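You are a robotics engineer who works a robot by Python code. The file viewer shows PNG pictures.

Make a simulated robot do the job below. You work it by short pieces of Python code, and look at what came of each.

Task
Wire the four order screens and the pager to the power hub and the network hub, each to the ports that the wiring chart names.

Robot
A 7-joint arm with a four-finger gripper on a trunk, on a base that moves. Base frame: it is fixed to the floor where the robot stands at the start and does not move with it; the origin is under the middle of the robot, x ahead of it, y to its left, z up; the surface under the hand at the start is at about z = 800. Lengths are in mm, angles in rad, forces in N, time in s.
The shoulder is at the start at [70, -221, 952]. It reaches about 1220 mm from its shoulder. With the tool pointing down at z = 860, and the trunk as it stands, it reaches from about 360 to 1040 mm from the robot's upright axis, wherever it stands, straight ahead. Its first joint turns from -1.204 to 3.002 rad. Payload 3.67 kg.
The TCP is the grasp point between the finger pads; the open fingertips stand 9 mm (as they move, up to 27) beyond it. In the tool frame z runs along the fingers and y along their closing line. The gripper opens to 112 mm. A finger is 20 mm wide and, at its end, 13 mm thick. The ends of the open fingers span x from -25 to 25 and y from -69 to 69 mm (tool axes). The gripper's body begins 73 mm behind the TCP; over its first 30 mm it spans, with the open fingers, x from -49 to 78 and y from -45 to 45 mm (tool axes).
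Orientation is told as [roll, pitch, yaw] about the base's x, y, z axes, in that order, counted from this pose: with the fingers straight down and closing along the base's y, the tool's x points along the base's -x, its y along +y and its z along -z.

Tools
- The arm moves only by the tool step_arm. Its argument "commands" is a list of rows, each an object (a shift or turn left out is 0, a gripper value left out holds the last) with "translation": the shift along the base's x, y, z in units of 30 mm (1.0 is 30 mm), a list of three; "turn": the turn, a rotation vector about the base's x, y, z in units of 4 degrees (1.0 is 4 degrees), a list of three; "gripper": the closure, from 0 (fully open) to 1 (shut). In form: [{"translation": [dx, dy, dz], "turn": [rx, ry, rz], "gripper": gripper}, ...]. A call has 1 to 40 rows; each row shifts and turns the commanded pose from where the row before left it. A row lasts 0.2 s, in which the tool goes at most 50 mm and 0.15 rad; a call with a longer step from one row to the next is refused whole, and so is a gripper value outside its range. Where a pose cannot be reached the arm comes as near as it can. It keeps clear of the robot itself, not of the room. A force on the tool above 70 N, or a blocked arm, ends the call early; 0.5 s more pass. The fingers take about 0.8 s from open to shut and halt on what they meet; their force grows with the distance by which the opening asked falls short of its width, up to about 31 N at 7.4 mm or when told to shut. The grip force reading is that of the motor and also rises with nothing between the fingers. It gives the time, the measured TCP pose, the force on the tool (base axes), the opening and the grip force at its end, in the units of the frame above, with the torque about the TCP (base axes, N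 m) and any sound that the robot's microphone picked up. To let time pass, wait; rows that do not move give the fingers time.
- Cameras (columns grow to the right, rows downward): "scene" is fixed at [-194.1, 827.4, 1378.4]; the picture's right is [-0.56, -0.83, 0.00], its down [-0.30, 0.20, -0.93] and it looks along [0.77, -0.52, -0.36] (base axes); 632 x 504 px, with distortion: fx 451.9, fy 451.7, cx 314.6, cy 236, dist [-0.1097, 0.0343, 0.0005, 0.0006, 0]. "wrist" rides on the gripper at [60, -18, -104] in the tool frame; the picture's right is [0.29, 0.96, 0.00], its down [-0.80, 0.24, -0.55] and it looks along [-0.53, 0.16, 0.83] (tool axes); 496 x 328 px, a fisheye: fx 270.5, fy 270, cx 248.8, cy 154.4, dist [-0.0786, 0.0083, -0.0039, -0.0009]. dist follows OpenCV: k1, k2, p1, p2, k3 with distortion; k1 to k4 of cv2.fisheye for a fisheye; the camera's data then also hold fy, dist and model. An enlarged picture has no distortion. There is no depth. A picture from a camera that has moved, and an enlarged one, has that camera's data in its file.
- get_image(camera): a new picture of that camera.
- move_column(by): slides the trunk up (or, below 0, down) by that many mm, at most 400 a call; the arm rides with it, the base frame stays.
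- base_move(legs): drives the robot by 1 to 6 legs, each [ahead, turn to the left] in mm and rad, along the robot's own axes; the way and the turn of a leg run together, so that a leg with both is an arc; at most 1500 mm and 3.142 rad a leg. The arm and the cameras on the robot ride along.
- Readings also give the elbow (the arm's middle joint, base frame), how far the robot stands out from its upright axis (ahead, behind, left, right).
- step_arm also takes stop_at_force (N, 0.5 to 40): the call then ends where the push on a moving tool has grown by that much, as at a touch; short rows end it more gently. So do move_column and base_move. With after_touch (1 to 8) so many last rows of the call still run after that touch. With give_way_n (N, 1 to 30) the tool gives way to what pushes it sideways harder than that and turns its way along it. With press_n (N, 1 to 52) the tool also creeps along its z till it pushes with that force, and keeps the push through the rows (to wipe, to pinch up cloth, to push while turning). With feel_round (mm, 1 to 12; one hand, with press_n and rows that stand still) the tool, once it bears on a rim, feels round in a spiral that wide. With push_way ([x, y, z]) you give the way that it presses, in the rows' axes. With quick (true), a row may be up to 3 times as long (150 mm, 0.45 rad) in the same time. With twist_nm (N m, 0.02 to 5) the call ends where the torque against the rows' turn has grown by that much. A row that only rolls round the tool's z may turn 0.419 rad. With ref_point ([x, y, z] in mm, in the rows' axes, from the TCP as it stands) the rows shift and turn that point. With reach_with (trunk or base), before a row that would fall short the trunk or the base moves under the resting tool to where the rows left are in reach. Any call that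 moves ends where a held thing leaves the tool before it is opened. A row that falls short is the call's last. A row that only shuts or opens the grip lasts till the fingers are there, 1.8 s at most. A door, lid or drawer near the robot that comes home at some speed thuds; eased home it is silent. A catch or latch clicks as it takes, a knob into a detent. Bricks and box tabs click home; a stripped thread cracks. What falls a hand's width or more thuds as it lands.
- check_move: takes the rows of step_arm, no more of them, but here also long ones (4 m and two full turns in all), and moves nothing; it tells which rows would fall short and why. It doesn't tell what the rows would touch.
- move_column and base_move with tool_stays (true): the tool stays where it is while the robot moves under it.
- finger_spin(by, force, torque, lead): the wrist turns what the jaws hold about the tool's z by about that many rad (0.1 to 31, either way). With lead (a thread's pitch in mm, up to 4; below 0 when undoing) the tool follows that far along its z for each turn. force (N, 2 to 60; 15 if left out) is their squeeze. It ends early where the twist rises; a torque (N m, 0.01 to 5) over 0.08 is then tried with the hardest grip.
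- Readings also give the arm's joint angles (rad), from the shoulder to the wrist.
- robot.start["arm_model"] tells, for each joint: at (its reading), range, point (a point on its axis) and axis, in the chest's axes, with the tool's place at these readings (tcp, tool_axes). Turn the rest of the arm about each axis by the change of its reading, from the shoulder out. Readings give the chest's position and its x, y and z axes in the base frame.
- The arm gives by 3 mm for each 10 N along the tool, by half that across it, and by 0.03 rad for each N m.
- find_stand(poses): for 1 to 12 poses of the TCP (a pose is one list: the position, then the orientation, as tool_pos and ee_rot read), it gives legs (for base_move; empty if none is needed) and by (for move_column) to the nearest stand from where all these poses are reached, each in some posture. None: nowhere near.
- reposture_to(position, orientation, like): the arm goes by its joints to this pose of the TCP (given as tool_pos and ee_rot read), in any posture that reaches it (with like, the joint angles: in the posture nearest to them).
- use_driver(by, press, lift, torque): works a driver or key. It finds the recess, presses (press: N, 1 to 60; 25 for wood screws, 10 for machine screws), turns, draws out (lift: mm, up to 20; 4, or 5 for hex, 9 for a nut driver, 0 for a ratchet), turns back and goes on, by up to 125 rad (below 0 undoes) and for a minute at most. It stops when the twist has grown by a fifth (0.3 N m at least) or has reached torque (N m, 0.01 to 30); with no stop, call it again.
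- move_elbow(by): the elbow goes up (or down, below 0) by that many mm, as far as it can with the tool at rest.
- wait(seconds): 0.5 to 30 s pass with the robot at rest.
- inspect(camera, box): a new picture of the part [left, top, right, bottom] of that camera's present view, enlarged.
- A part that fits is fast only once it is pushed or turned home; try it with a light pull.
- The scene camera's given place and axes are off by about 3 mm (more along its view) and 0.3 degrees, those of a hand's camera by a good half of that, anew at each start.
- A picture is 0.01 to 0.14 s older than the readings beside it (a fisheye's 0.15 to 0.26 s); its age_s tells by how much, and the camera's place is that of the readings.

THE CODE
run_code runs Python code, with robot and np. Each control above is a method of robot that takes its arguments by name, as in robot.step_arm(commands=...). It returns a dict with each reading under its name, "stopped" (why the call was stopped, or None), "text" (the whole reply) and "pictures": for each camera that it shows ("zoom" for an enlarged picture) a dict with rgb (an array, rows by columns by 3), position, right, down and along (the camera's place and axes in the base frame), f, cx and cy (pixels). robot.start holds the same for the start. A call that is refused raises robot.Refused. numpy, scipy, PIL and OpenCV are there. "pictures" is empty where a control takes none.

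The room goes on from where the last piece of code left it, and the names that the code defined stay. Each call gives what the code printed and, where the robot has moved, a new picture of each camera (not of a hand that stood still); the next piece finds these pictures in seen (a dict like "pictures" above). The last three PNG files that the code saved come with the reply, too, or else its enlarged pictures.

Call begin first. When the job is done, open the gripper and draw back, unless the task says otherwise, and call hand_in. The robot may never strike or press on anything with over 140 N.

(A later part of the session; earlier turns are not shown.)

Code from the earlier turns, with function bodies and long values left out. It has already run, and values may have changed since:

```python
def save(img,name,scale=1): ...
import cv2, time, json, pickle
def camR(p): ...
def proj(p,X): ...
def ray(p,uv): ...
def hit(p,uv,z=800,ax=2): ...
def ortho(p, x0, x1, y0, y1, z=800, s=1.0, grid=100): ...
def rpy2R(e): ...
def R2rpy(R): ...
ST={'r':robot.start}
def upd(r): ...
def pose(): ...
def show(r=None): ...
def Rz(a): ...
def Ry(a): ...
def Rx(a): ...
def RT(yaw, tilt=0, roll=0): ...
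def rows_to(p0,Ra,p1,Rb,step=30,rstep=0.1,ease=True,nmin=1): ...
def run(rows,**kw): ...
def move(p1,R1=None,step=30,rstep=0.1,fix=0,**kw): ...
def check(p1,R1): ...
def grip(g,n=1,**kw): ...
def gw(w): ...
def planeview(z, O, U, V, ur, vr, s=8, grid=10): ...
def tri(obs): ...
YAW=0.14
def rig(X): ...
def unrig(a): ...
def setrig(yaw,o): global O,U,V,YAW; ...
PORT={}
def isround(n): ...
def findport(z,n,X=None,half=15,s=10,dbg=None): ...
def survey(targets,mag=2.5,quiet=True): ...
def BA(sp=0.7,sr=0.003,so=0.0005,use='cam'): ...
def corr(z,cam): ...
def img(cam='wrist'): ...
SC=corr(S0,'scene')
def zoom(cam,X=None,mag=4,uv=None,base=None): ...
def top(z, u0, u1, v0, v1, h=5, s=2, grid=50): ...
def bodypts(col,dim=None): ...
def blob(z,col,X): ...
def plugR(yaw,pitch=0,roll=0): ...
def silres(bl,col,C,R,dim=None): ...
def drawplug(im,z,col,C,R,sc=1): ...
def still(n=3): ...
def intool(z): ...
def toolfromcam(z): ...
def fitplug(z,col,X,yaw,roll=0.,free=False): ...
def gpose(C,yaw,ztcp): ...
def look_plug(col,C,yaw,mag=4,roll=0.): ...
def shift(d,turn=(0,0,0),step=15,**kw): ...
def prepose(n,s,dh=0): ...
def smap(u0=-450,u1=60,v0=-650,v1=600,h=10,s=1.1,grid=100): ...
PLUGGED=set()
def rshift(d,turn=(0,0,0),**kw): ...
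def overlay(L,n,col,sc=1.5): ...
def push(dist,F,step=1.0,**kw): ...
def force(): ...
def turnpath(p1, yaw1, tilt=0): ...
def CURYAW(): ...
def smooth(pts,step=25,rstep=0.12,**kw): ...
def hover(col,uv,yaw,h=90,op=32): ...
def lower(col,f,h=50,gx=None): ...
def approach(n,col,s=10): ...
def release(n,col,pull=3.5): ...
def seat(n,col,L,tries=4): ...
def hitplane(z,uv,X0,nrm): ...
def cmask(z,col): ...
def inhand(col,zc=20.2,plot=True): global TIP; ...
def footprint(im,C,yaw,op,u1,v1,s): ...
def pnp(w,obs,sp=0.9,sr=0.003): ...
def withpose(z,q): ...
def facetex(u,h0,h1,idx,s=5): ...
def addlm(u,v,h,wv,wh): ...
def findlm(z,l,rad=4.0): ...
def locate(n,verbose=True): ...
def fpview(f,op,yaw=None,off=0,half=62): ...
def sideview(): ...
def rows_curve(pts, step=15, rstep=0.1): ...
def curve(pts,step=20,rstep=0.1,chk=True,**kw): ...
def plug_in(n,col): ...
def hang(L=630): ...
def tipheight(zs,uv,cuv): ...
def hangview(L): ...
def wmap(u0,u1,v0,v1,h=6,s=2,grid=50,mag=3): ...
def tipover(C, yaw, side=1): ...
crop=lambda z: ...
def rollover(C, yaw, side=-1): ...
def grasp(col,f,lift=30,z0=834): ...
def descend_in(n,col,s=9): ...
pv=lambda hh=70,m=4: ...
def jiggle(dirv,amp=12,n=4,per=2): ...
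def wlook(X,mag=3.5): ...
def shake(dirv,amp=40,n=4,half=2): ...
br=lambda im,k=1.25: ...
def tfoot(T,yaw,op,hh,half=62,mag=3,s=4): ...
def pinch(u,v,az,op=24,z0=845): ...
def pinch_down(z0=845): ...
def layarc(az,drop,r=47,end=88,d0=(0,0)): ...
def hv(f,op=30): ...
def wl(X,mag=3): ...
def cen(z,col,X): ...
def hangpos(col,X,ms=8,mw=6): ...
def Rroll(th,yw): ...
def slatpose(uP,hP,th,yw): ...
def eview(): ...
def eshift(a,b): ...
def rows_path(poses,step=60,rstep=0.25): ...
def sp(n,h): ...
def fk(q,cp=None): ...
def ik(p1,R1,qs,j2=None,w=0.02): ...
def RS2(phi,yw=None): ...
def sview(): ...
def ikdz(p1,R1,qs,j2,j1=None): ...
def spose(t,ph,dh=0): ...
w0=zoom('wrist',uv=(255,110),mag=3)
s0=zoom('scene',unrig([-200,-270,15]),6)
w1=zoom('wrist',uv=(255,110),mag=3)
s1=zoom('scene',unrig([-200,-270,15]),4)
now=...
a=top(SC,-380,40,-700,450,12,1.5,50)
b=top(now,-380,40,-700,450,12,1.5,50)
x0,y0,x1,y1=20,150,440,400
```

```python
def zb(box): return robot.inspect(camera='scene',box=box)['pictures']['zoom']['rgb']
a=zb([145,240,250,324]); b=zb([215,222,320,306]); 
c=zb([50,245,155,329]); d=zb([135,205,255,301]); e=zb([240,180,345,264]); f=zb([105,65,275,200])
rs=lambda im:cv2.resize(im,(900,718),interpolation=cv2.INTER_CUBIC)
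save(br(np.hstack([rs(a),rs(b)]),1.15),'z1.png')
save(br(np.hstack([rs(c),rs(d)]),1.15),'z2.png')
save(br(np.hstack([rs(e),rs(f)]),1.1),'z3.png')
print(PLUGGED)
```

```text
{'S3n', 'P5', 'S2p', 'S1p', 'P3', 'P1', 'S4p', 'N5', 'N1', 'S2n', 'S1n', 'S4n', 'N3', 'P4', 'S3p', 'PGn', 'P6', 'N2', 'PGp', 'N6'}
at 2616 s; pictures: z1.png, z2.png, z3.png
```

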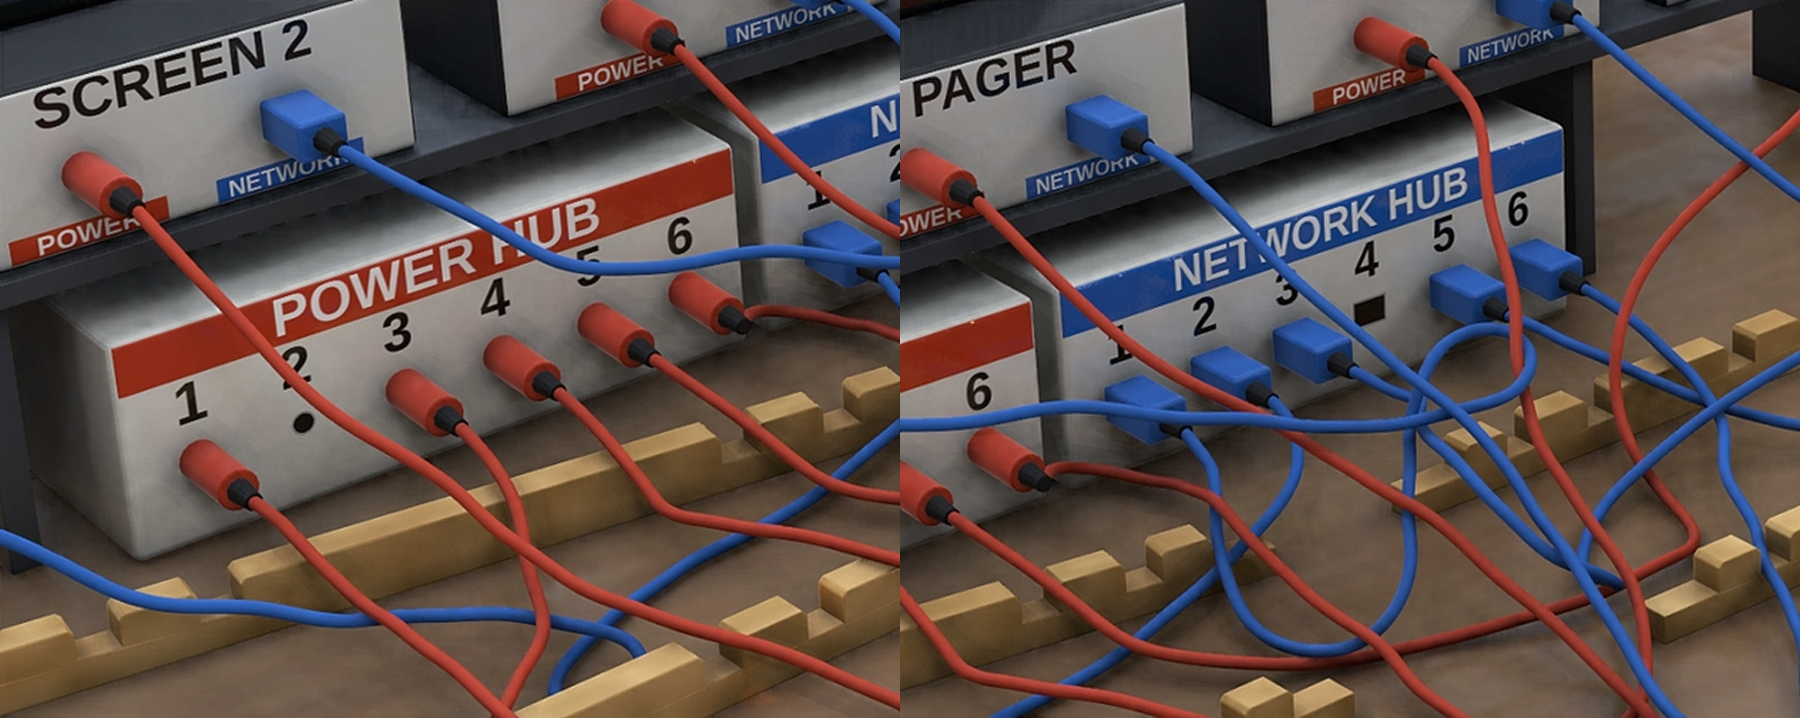

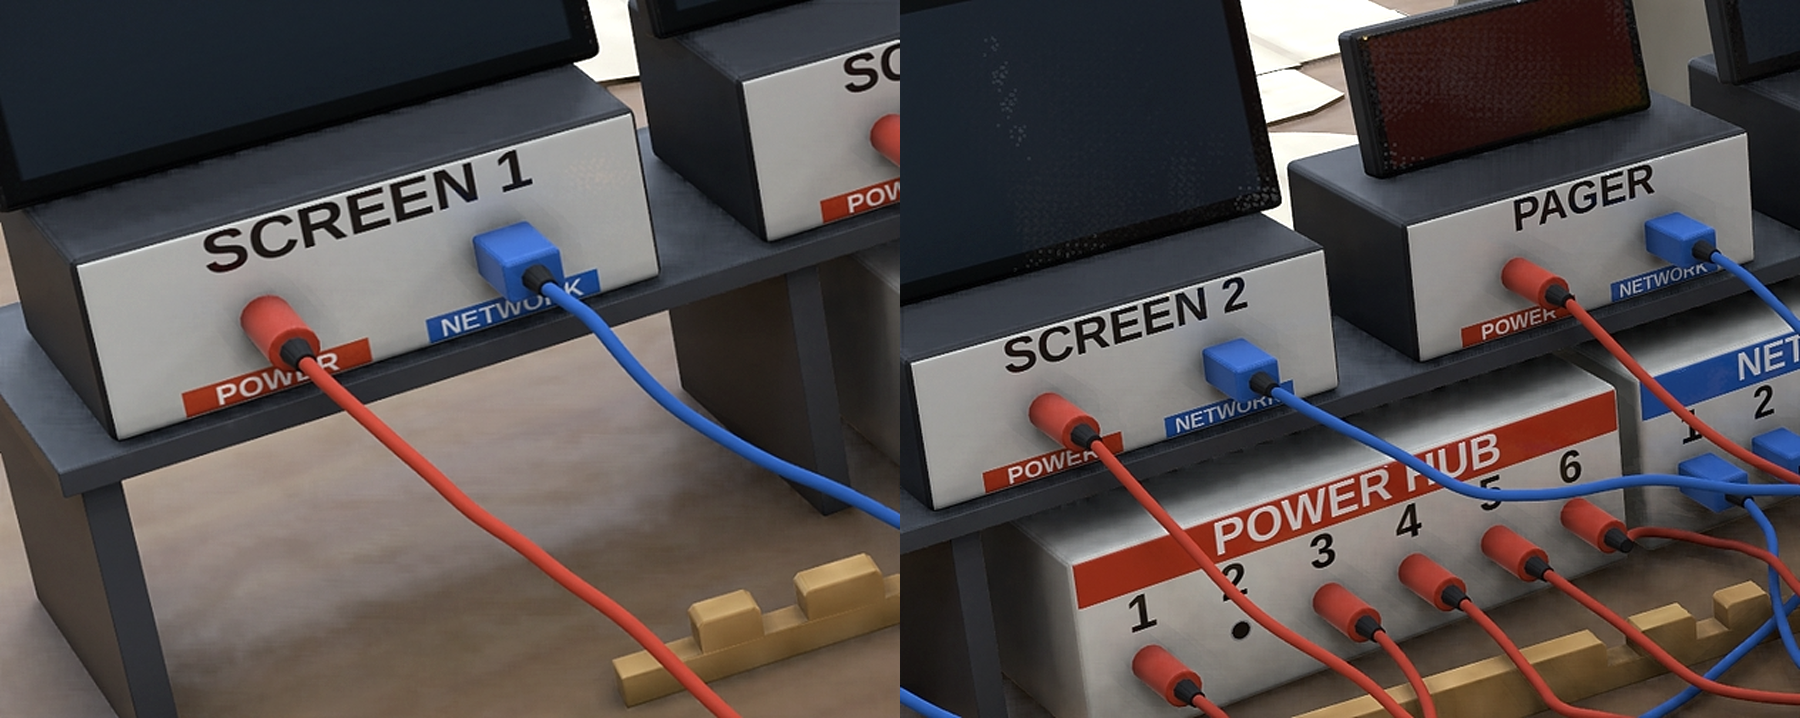

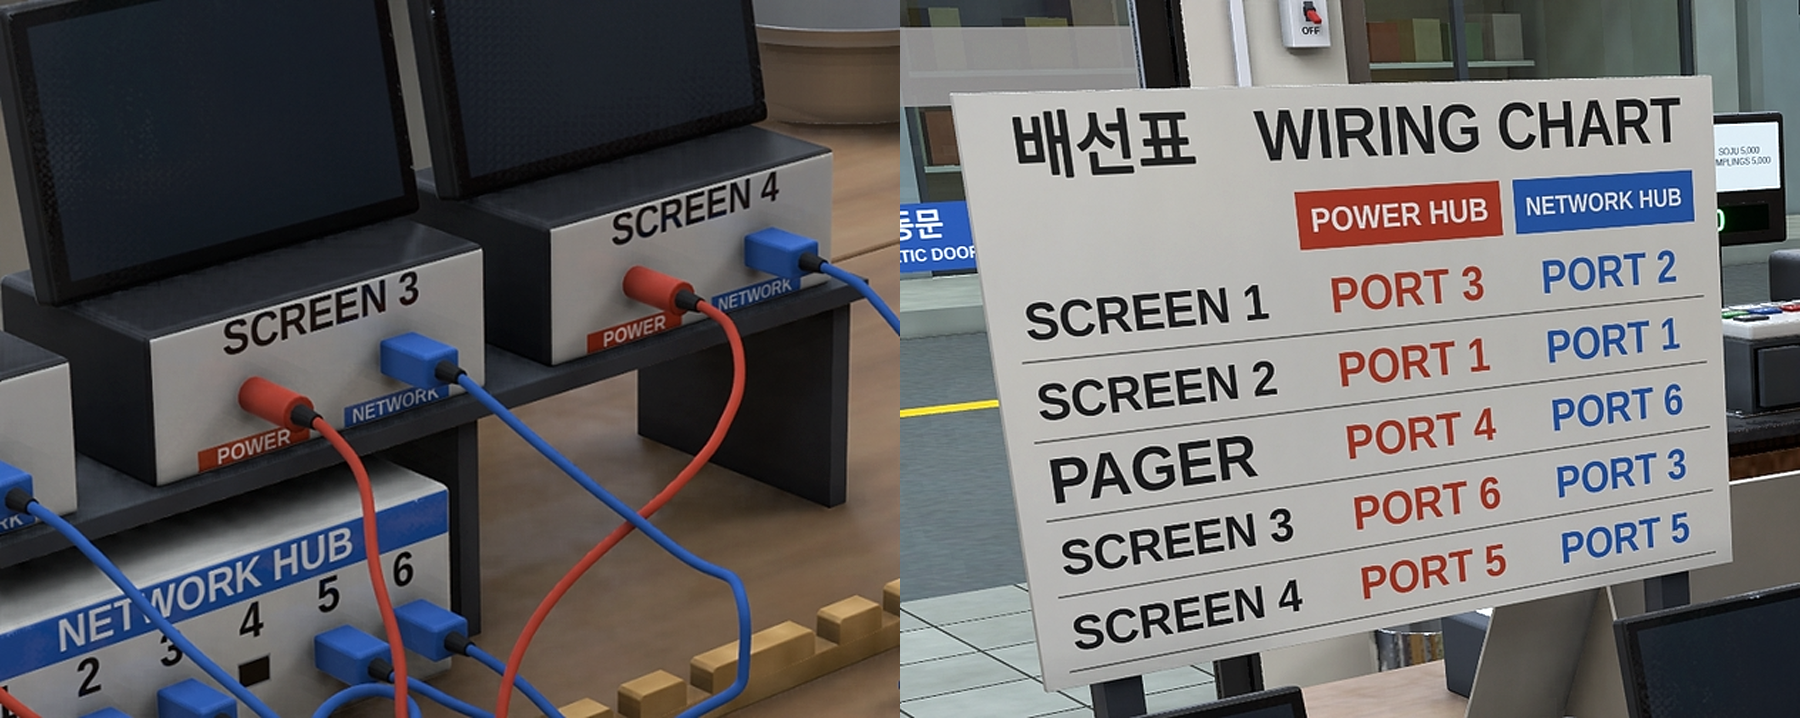

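```python
a=zb([212,265,262,305]); save(br(a,1.15),'z1.png',2)
a=zb([180,235,335,359]); save(br(a,1.15),'z2.png',2.5)
print(PORT['P6'], rig(pose()[0]))
```

```text
[870.03 415.21 828.35] [-243.28 -395.51  229.7 ]
at 2616 s; pictures: z1.png, z2.png
```

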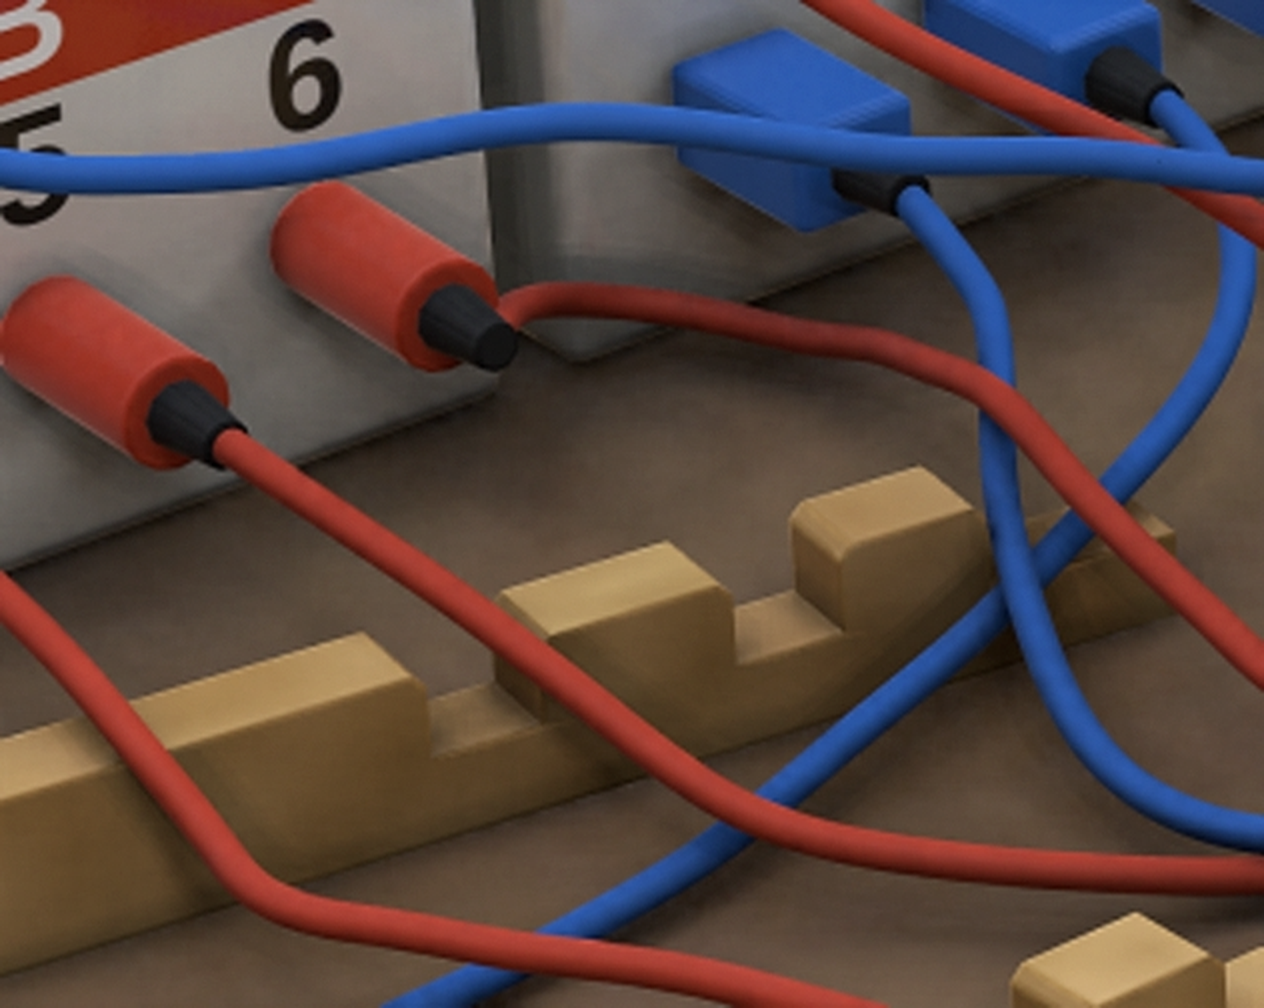

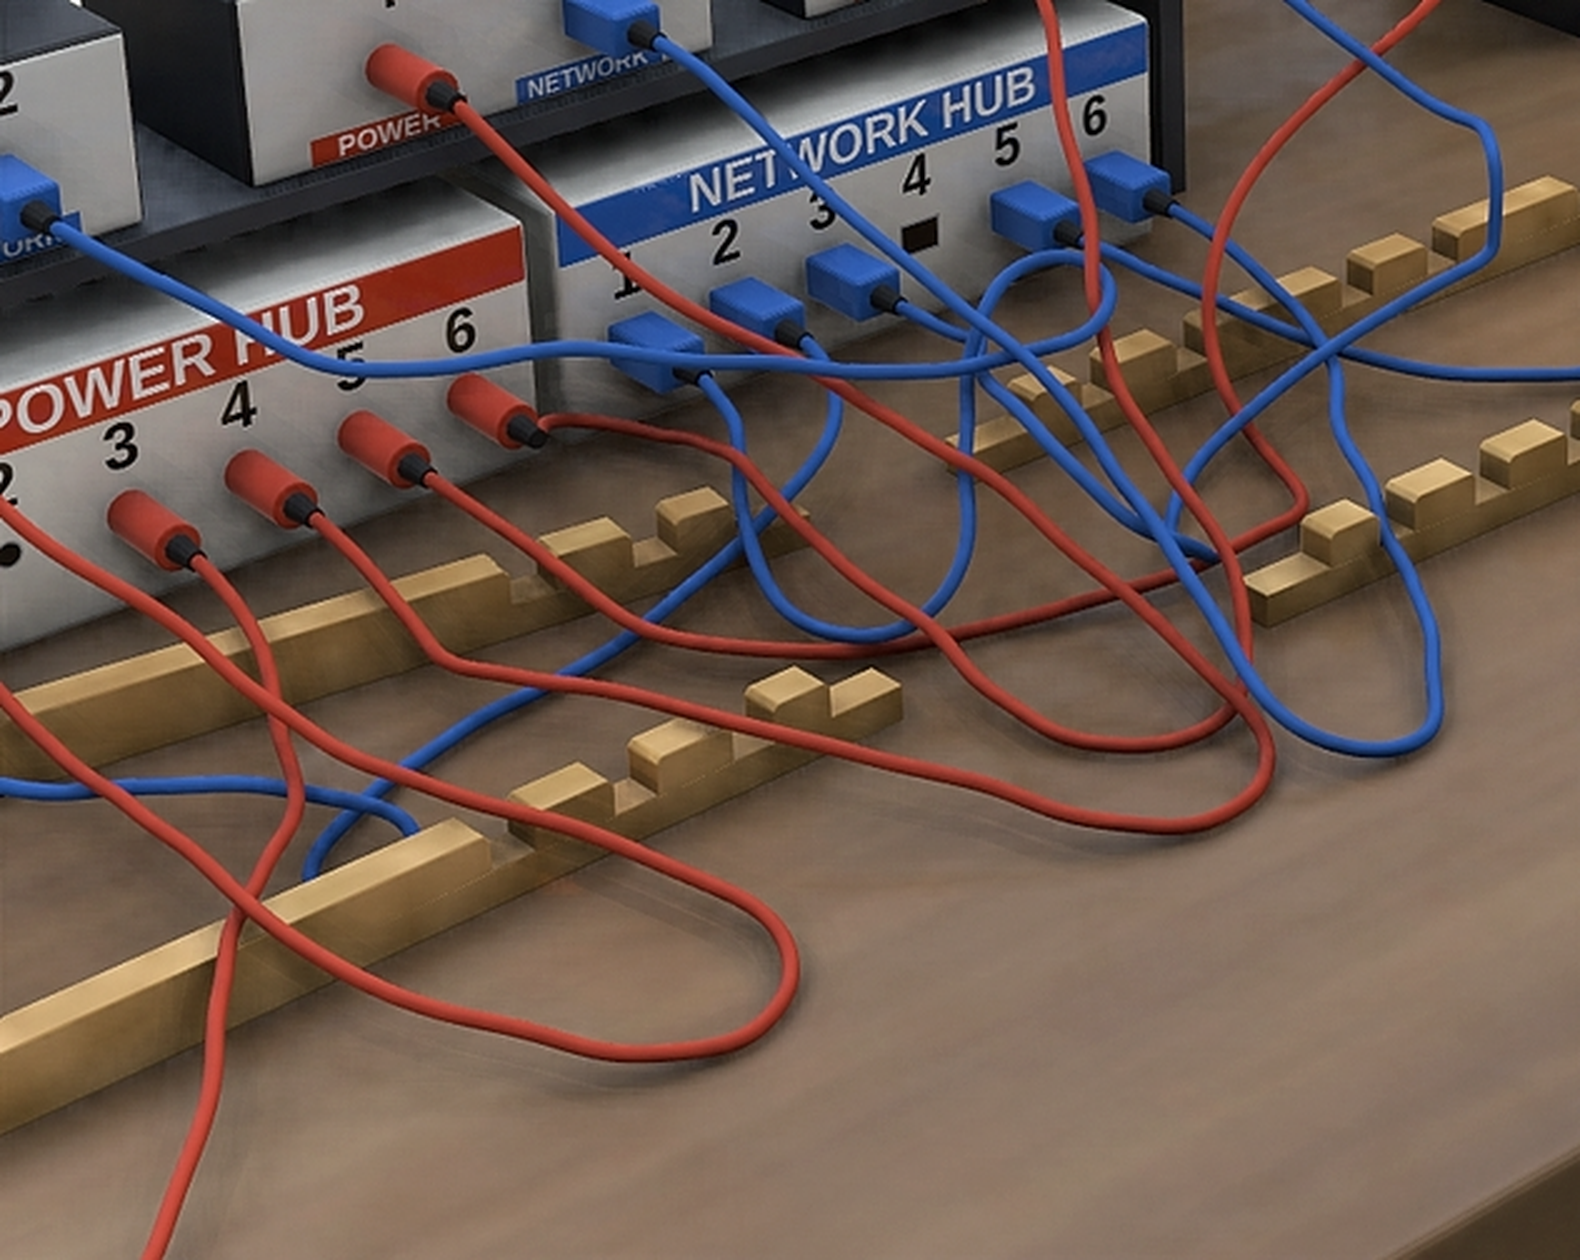

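```python
p0,R0=pose()
rows=rows_to(p0,R0,unrig([-170,-30,200]),RT(YAW),20,0.08)
print(len(rows)); print(robot.check_move(commands=rows)['text'])
```

```text
22
every row is in reach
at 2616 s; pictures: scene, wrist
```

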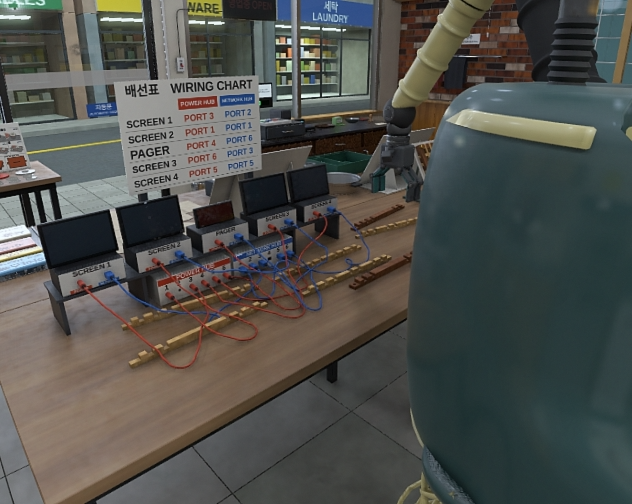

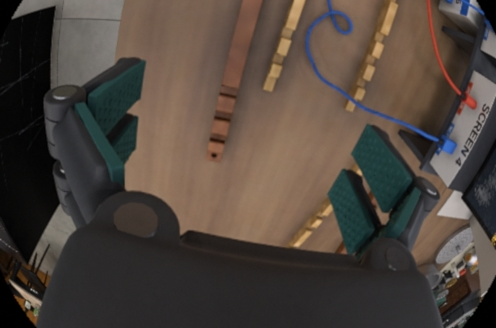

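```python
move(unrig([-170,-30,200]),RT(YAW),20,0.08); show(); print(ST['r']['text'][200:420])
upd(robot.wait(seconds=0.5))
z=zoom('wrist',unrig([-30,15,28]),6); save(br(z['rgb']),'z1.png',2)
z=zoom('wrist',unrig([-40,0,28]),2); save(br(z['rgb']),'z2.png',2)
```

```text
t 2620.7 p [712.3, 333.1, 1001.3] rpy [0.006, -0.001, 0.157] F [-0.5, 0.1, -0.4] T [0.01, 0.01, -0.01] w 111.9 ff 0.1 stop None
59, 0.494, 1.906, -0.665, -0.735, 0.784]
elbow: [490.4, 69.1, 1560.5]
joints allow a turn about the tool's z of: [2.094, -4.189]
trunk travel left (down, up): [-641.0, 199.0]
robot x, y, heading: [24.3, 302.5, 0.115]
sta
at 2621 s; pictures: scene, wrist, z1.png, z2.png
```

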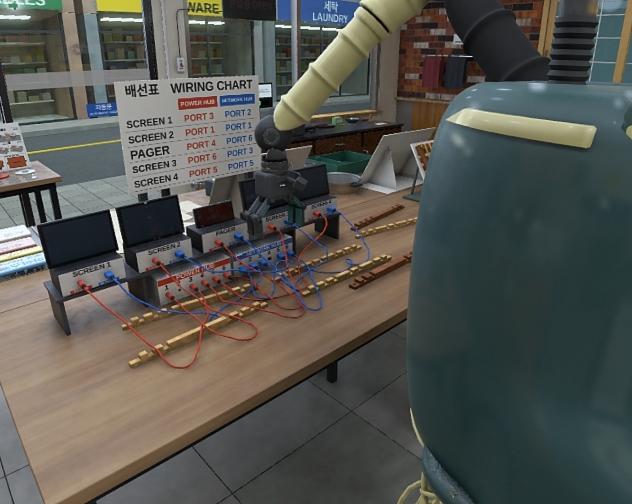

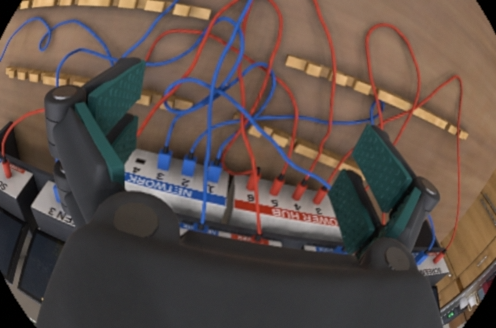

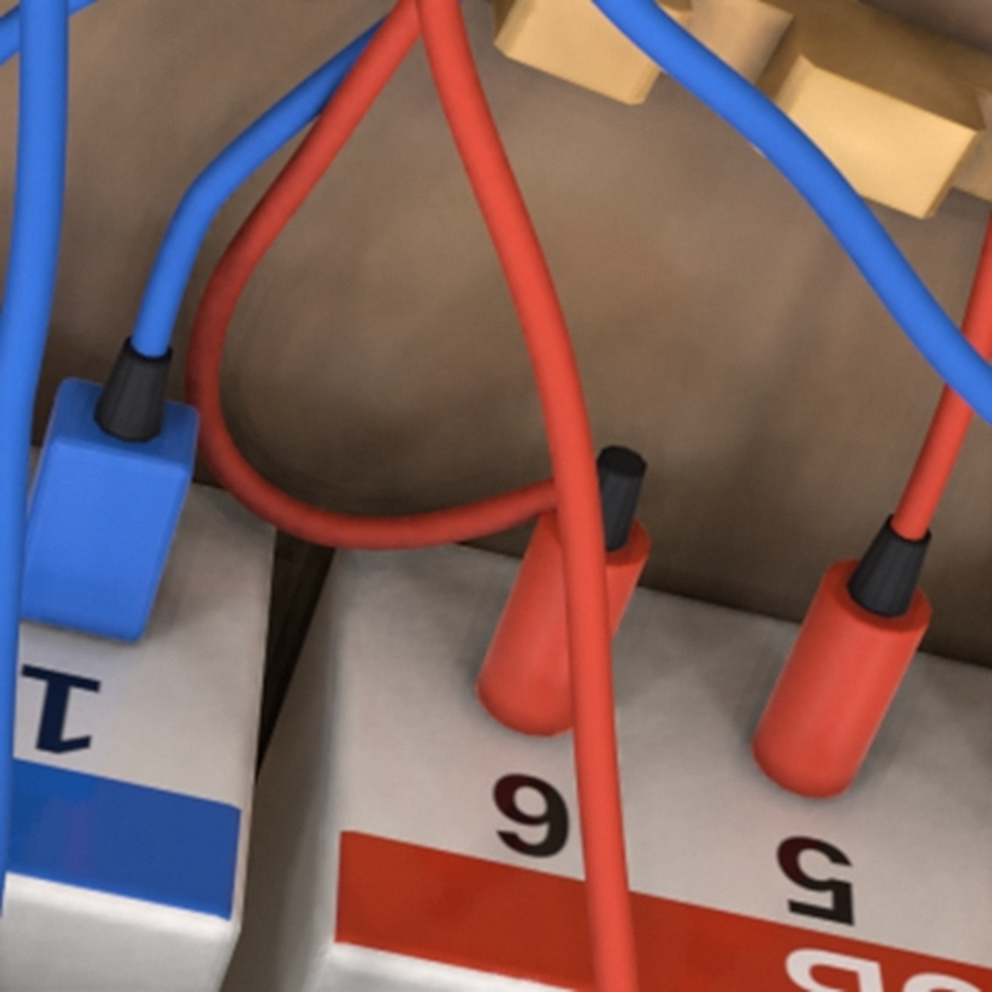

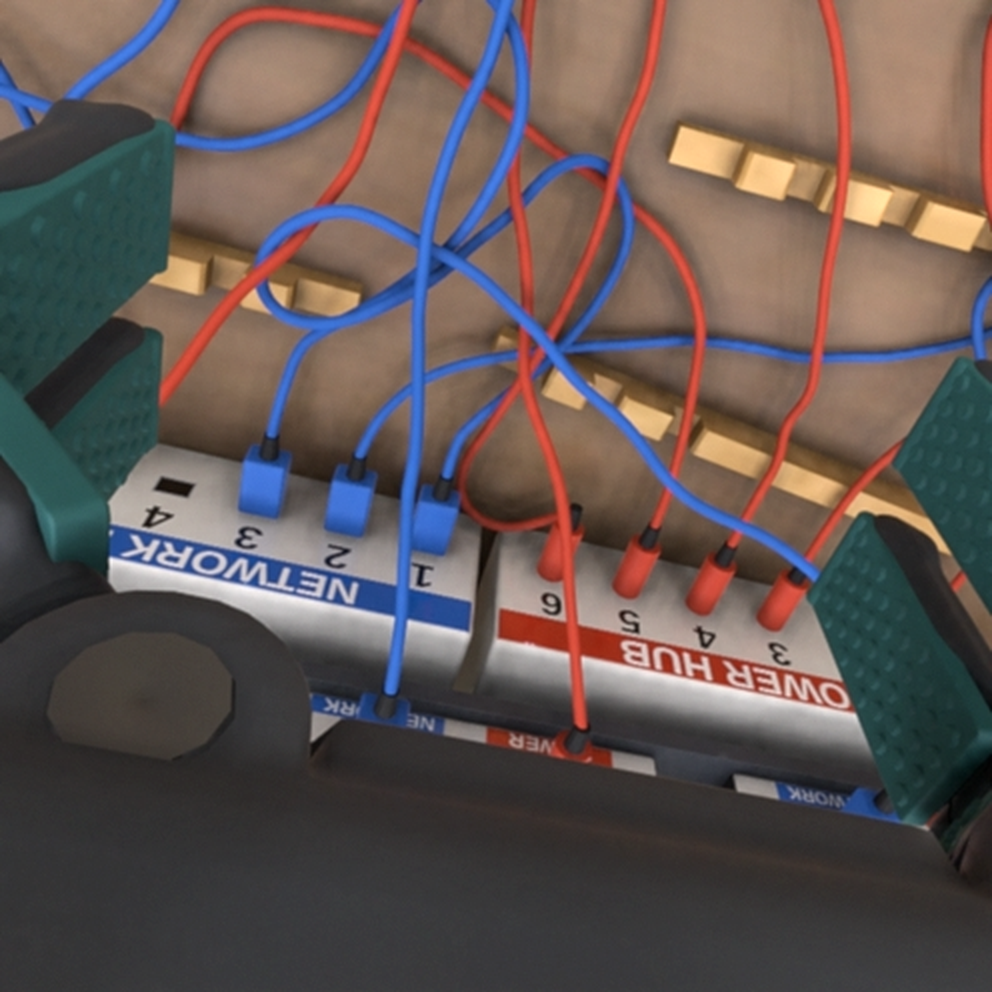

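```python
p0,R0=pose()
tg=unrig([-360,-150,300])
rows=rows_to(p0,R0,tg,RT(YAW),20,0.08)
t=robot.check_move(commands=rows)['text']; print(t)
if 'every row' in t:
    move(tg,RT(YAW),20,0.08)
upd(robot.wait(seconds=8)); show(); print(ST['r']['text'][200:420])
a=zb([30,170,420,400]); save(br(a,1.15),'z1.png',2.5)
```

```text
every row is in reach
t 2632.6 p [540.4, 184.7, 1100.7] rpy [-0.001, 0.005, 0.155] F [-0.5, 1.0, 0.6] T [0.0, 0.02, 0.02] w 111.9 ff 0.0 stop None
0
joint angles: [2.864, 0.4, 0.349, 2.361, -0.695, -0.77, 0.763]
elbow: [308.8, -81.5, 1648.6]
trunk travel left (down, up): [-641.0, 199.0]
robot x, y, heading: [24.3, 302.5, 0.115]
stands out: [568.0, 280.0, 300.0, 499
at 2633 s; pictures: scene, wrist, z1.png
```

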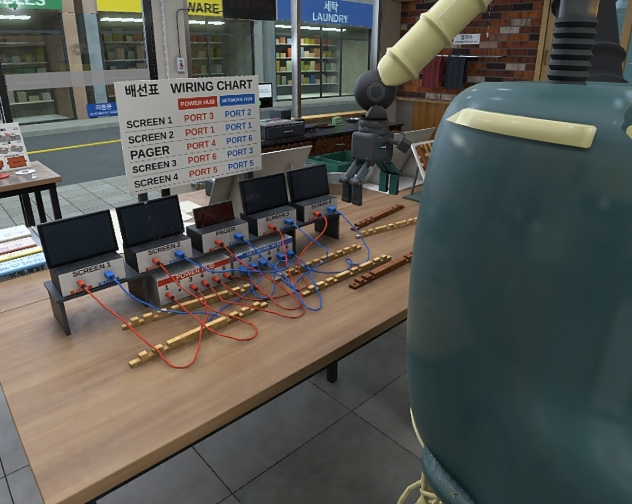

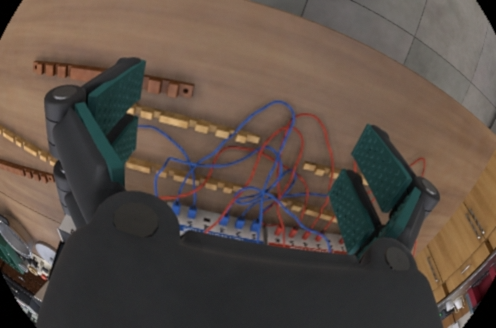

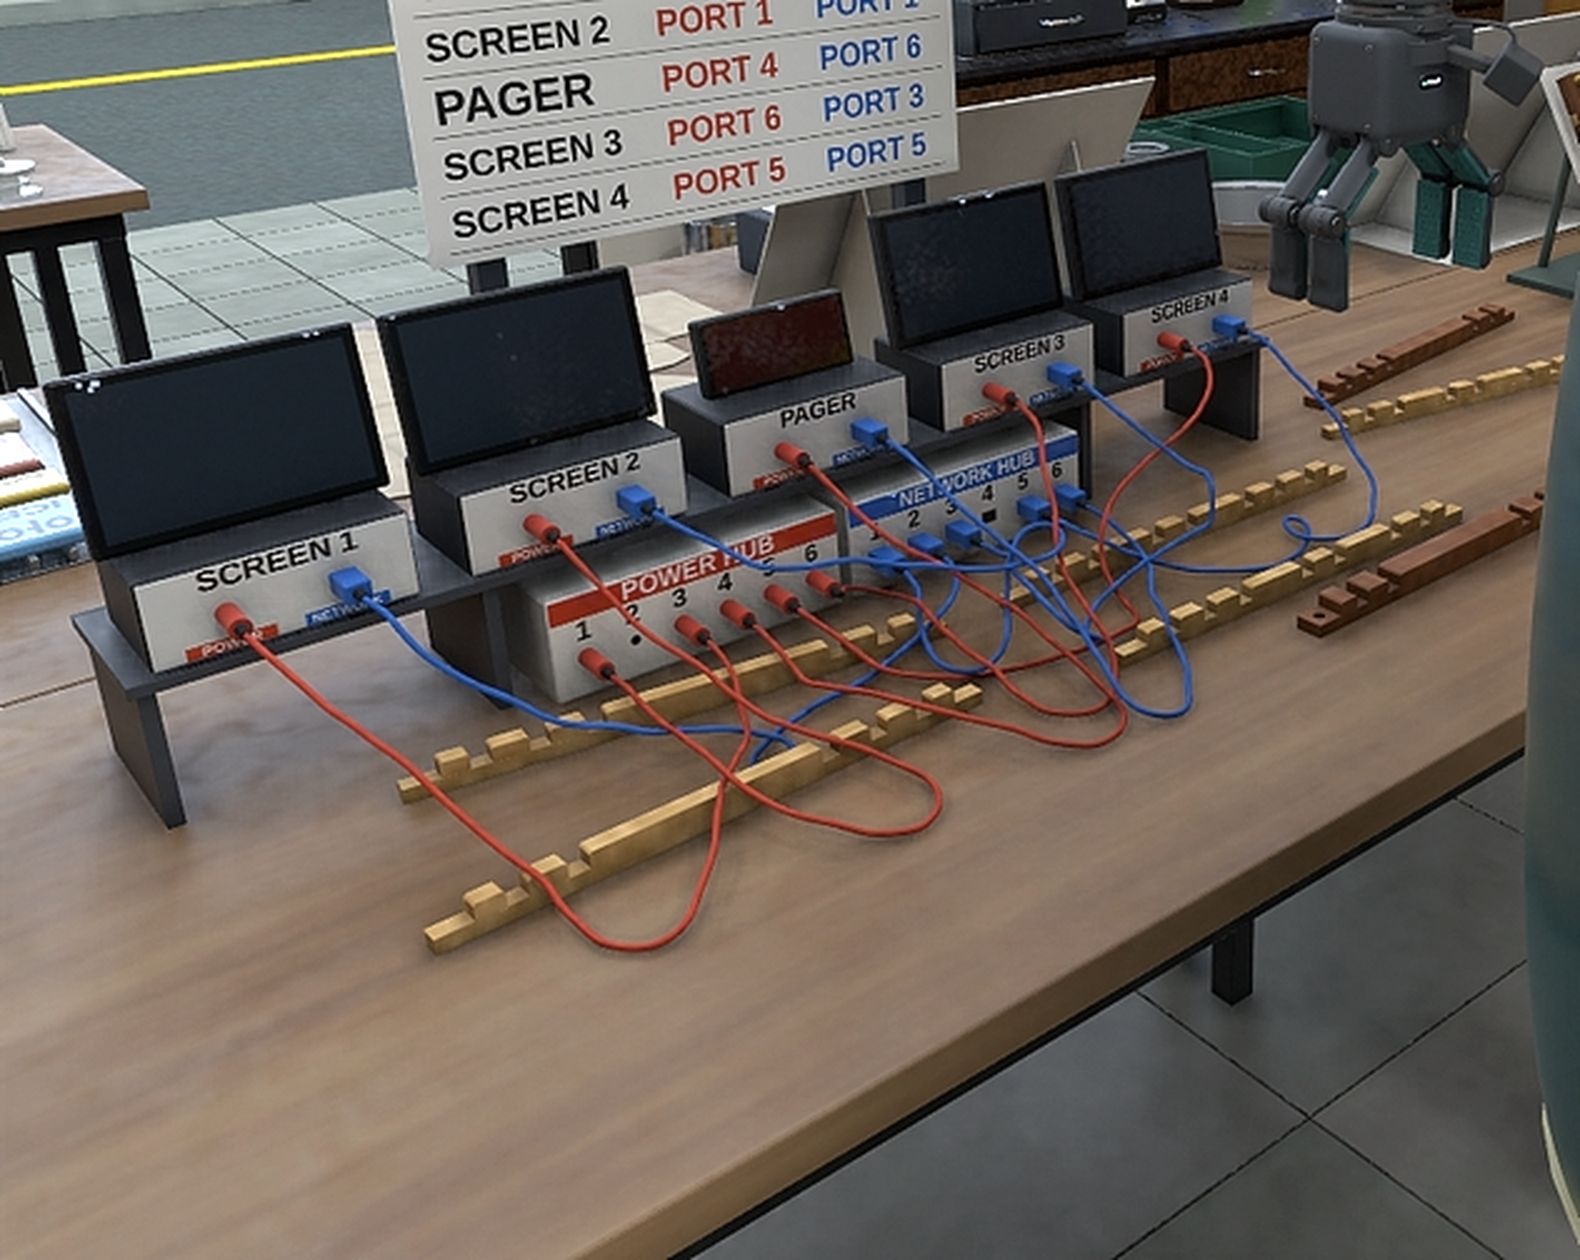

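Request:
hand_in()

```text
Handed in.
```

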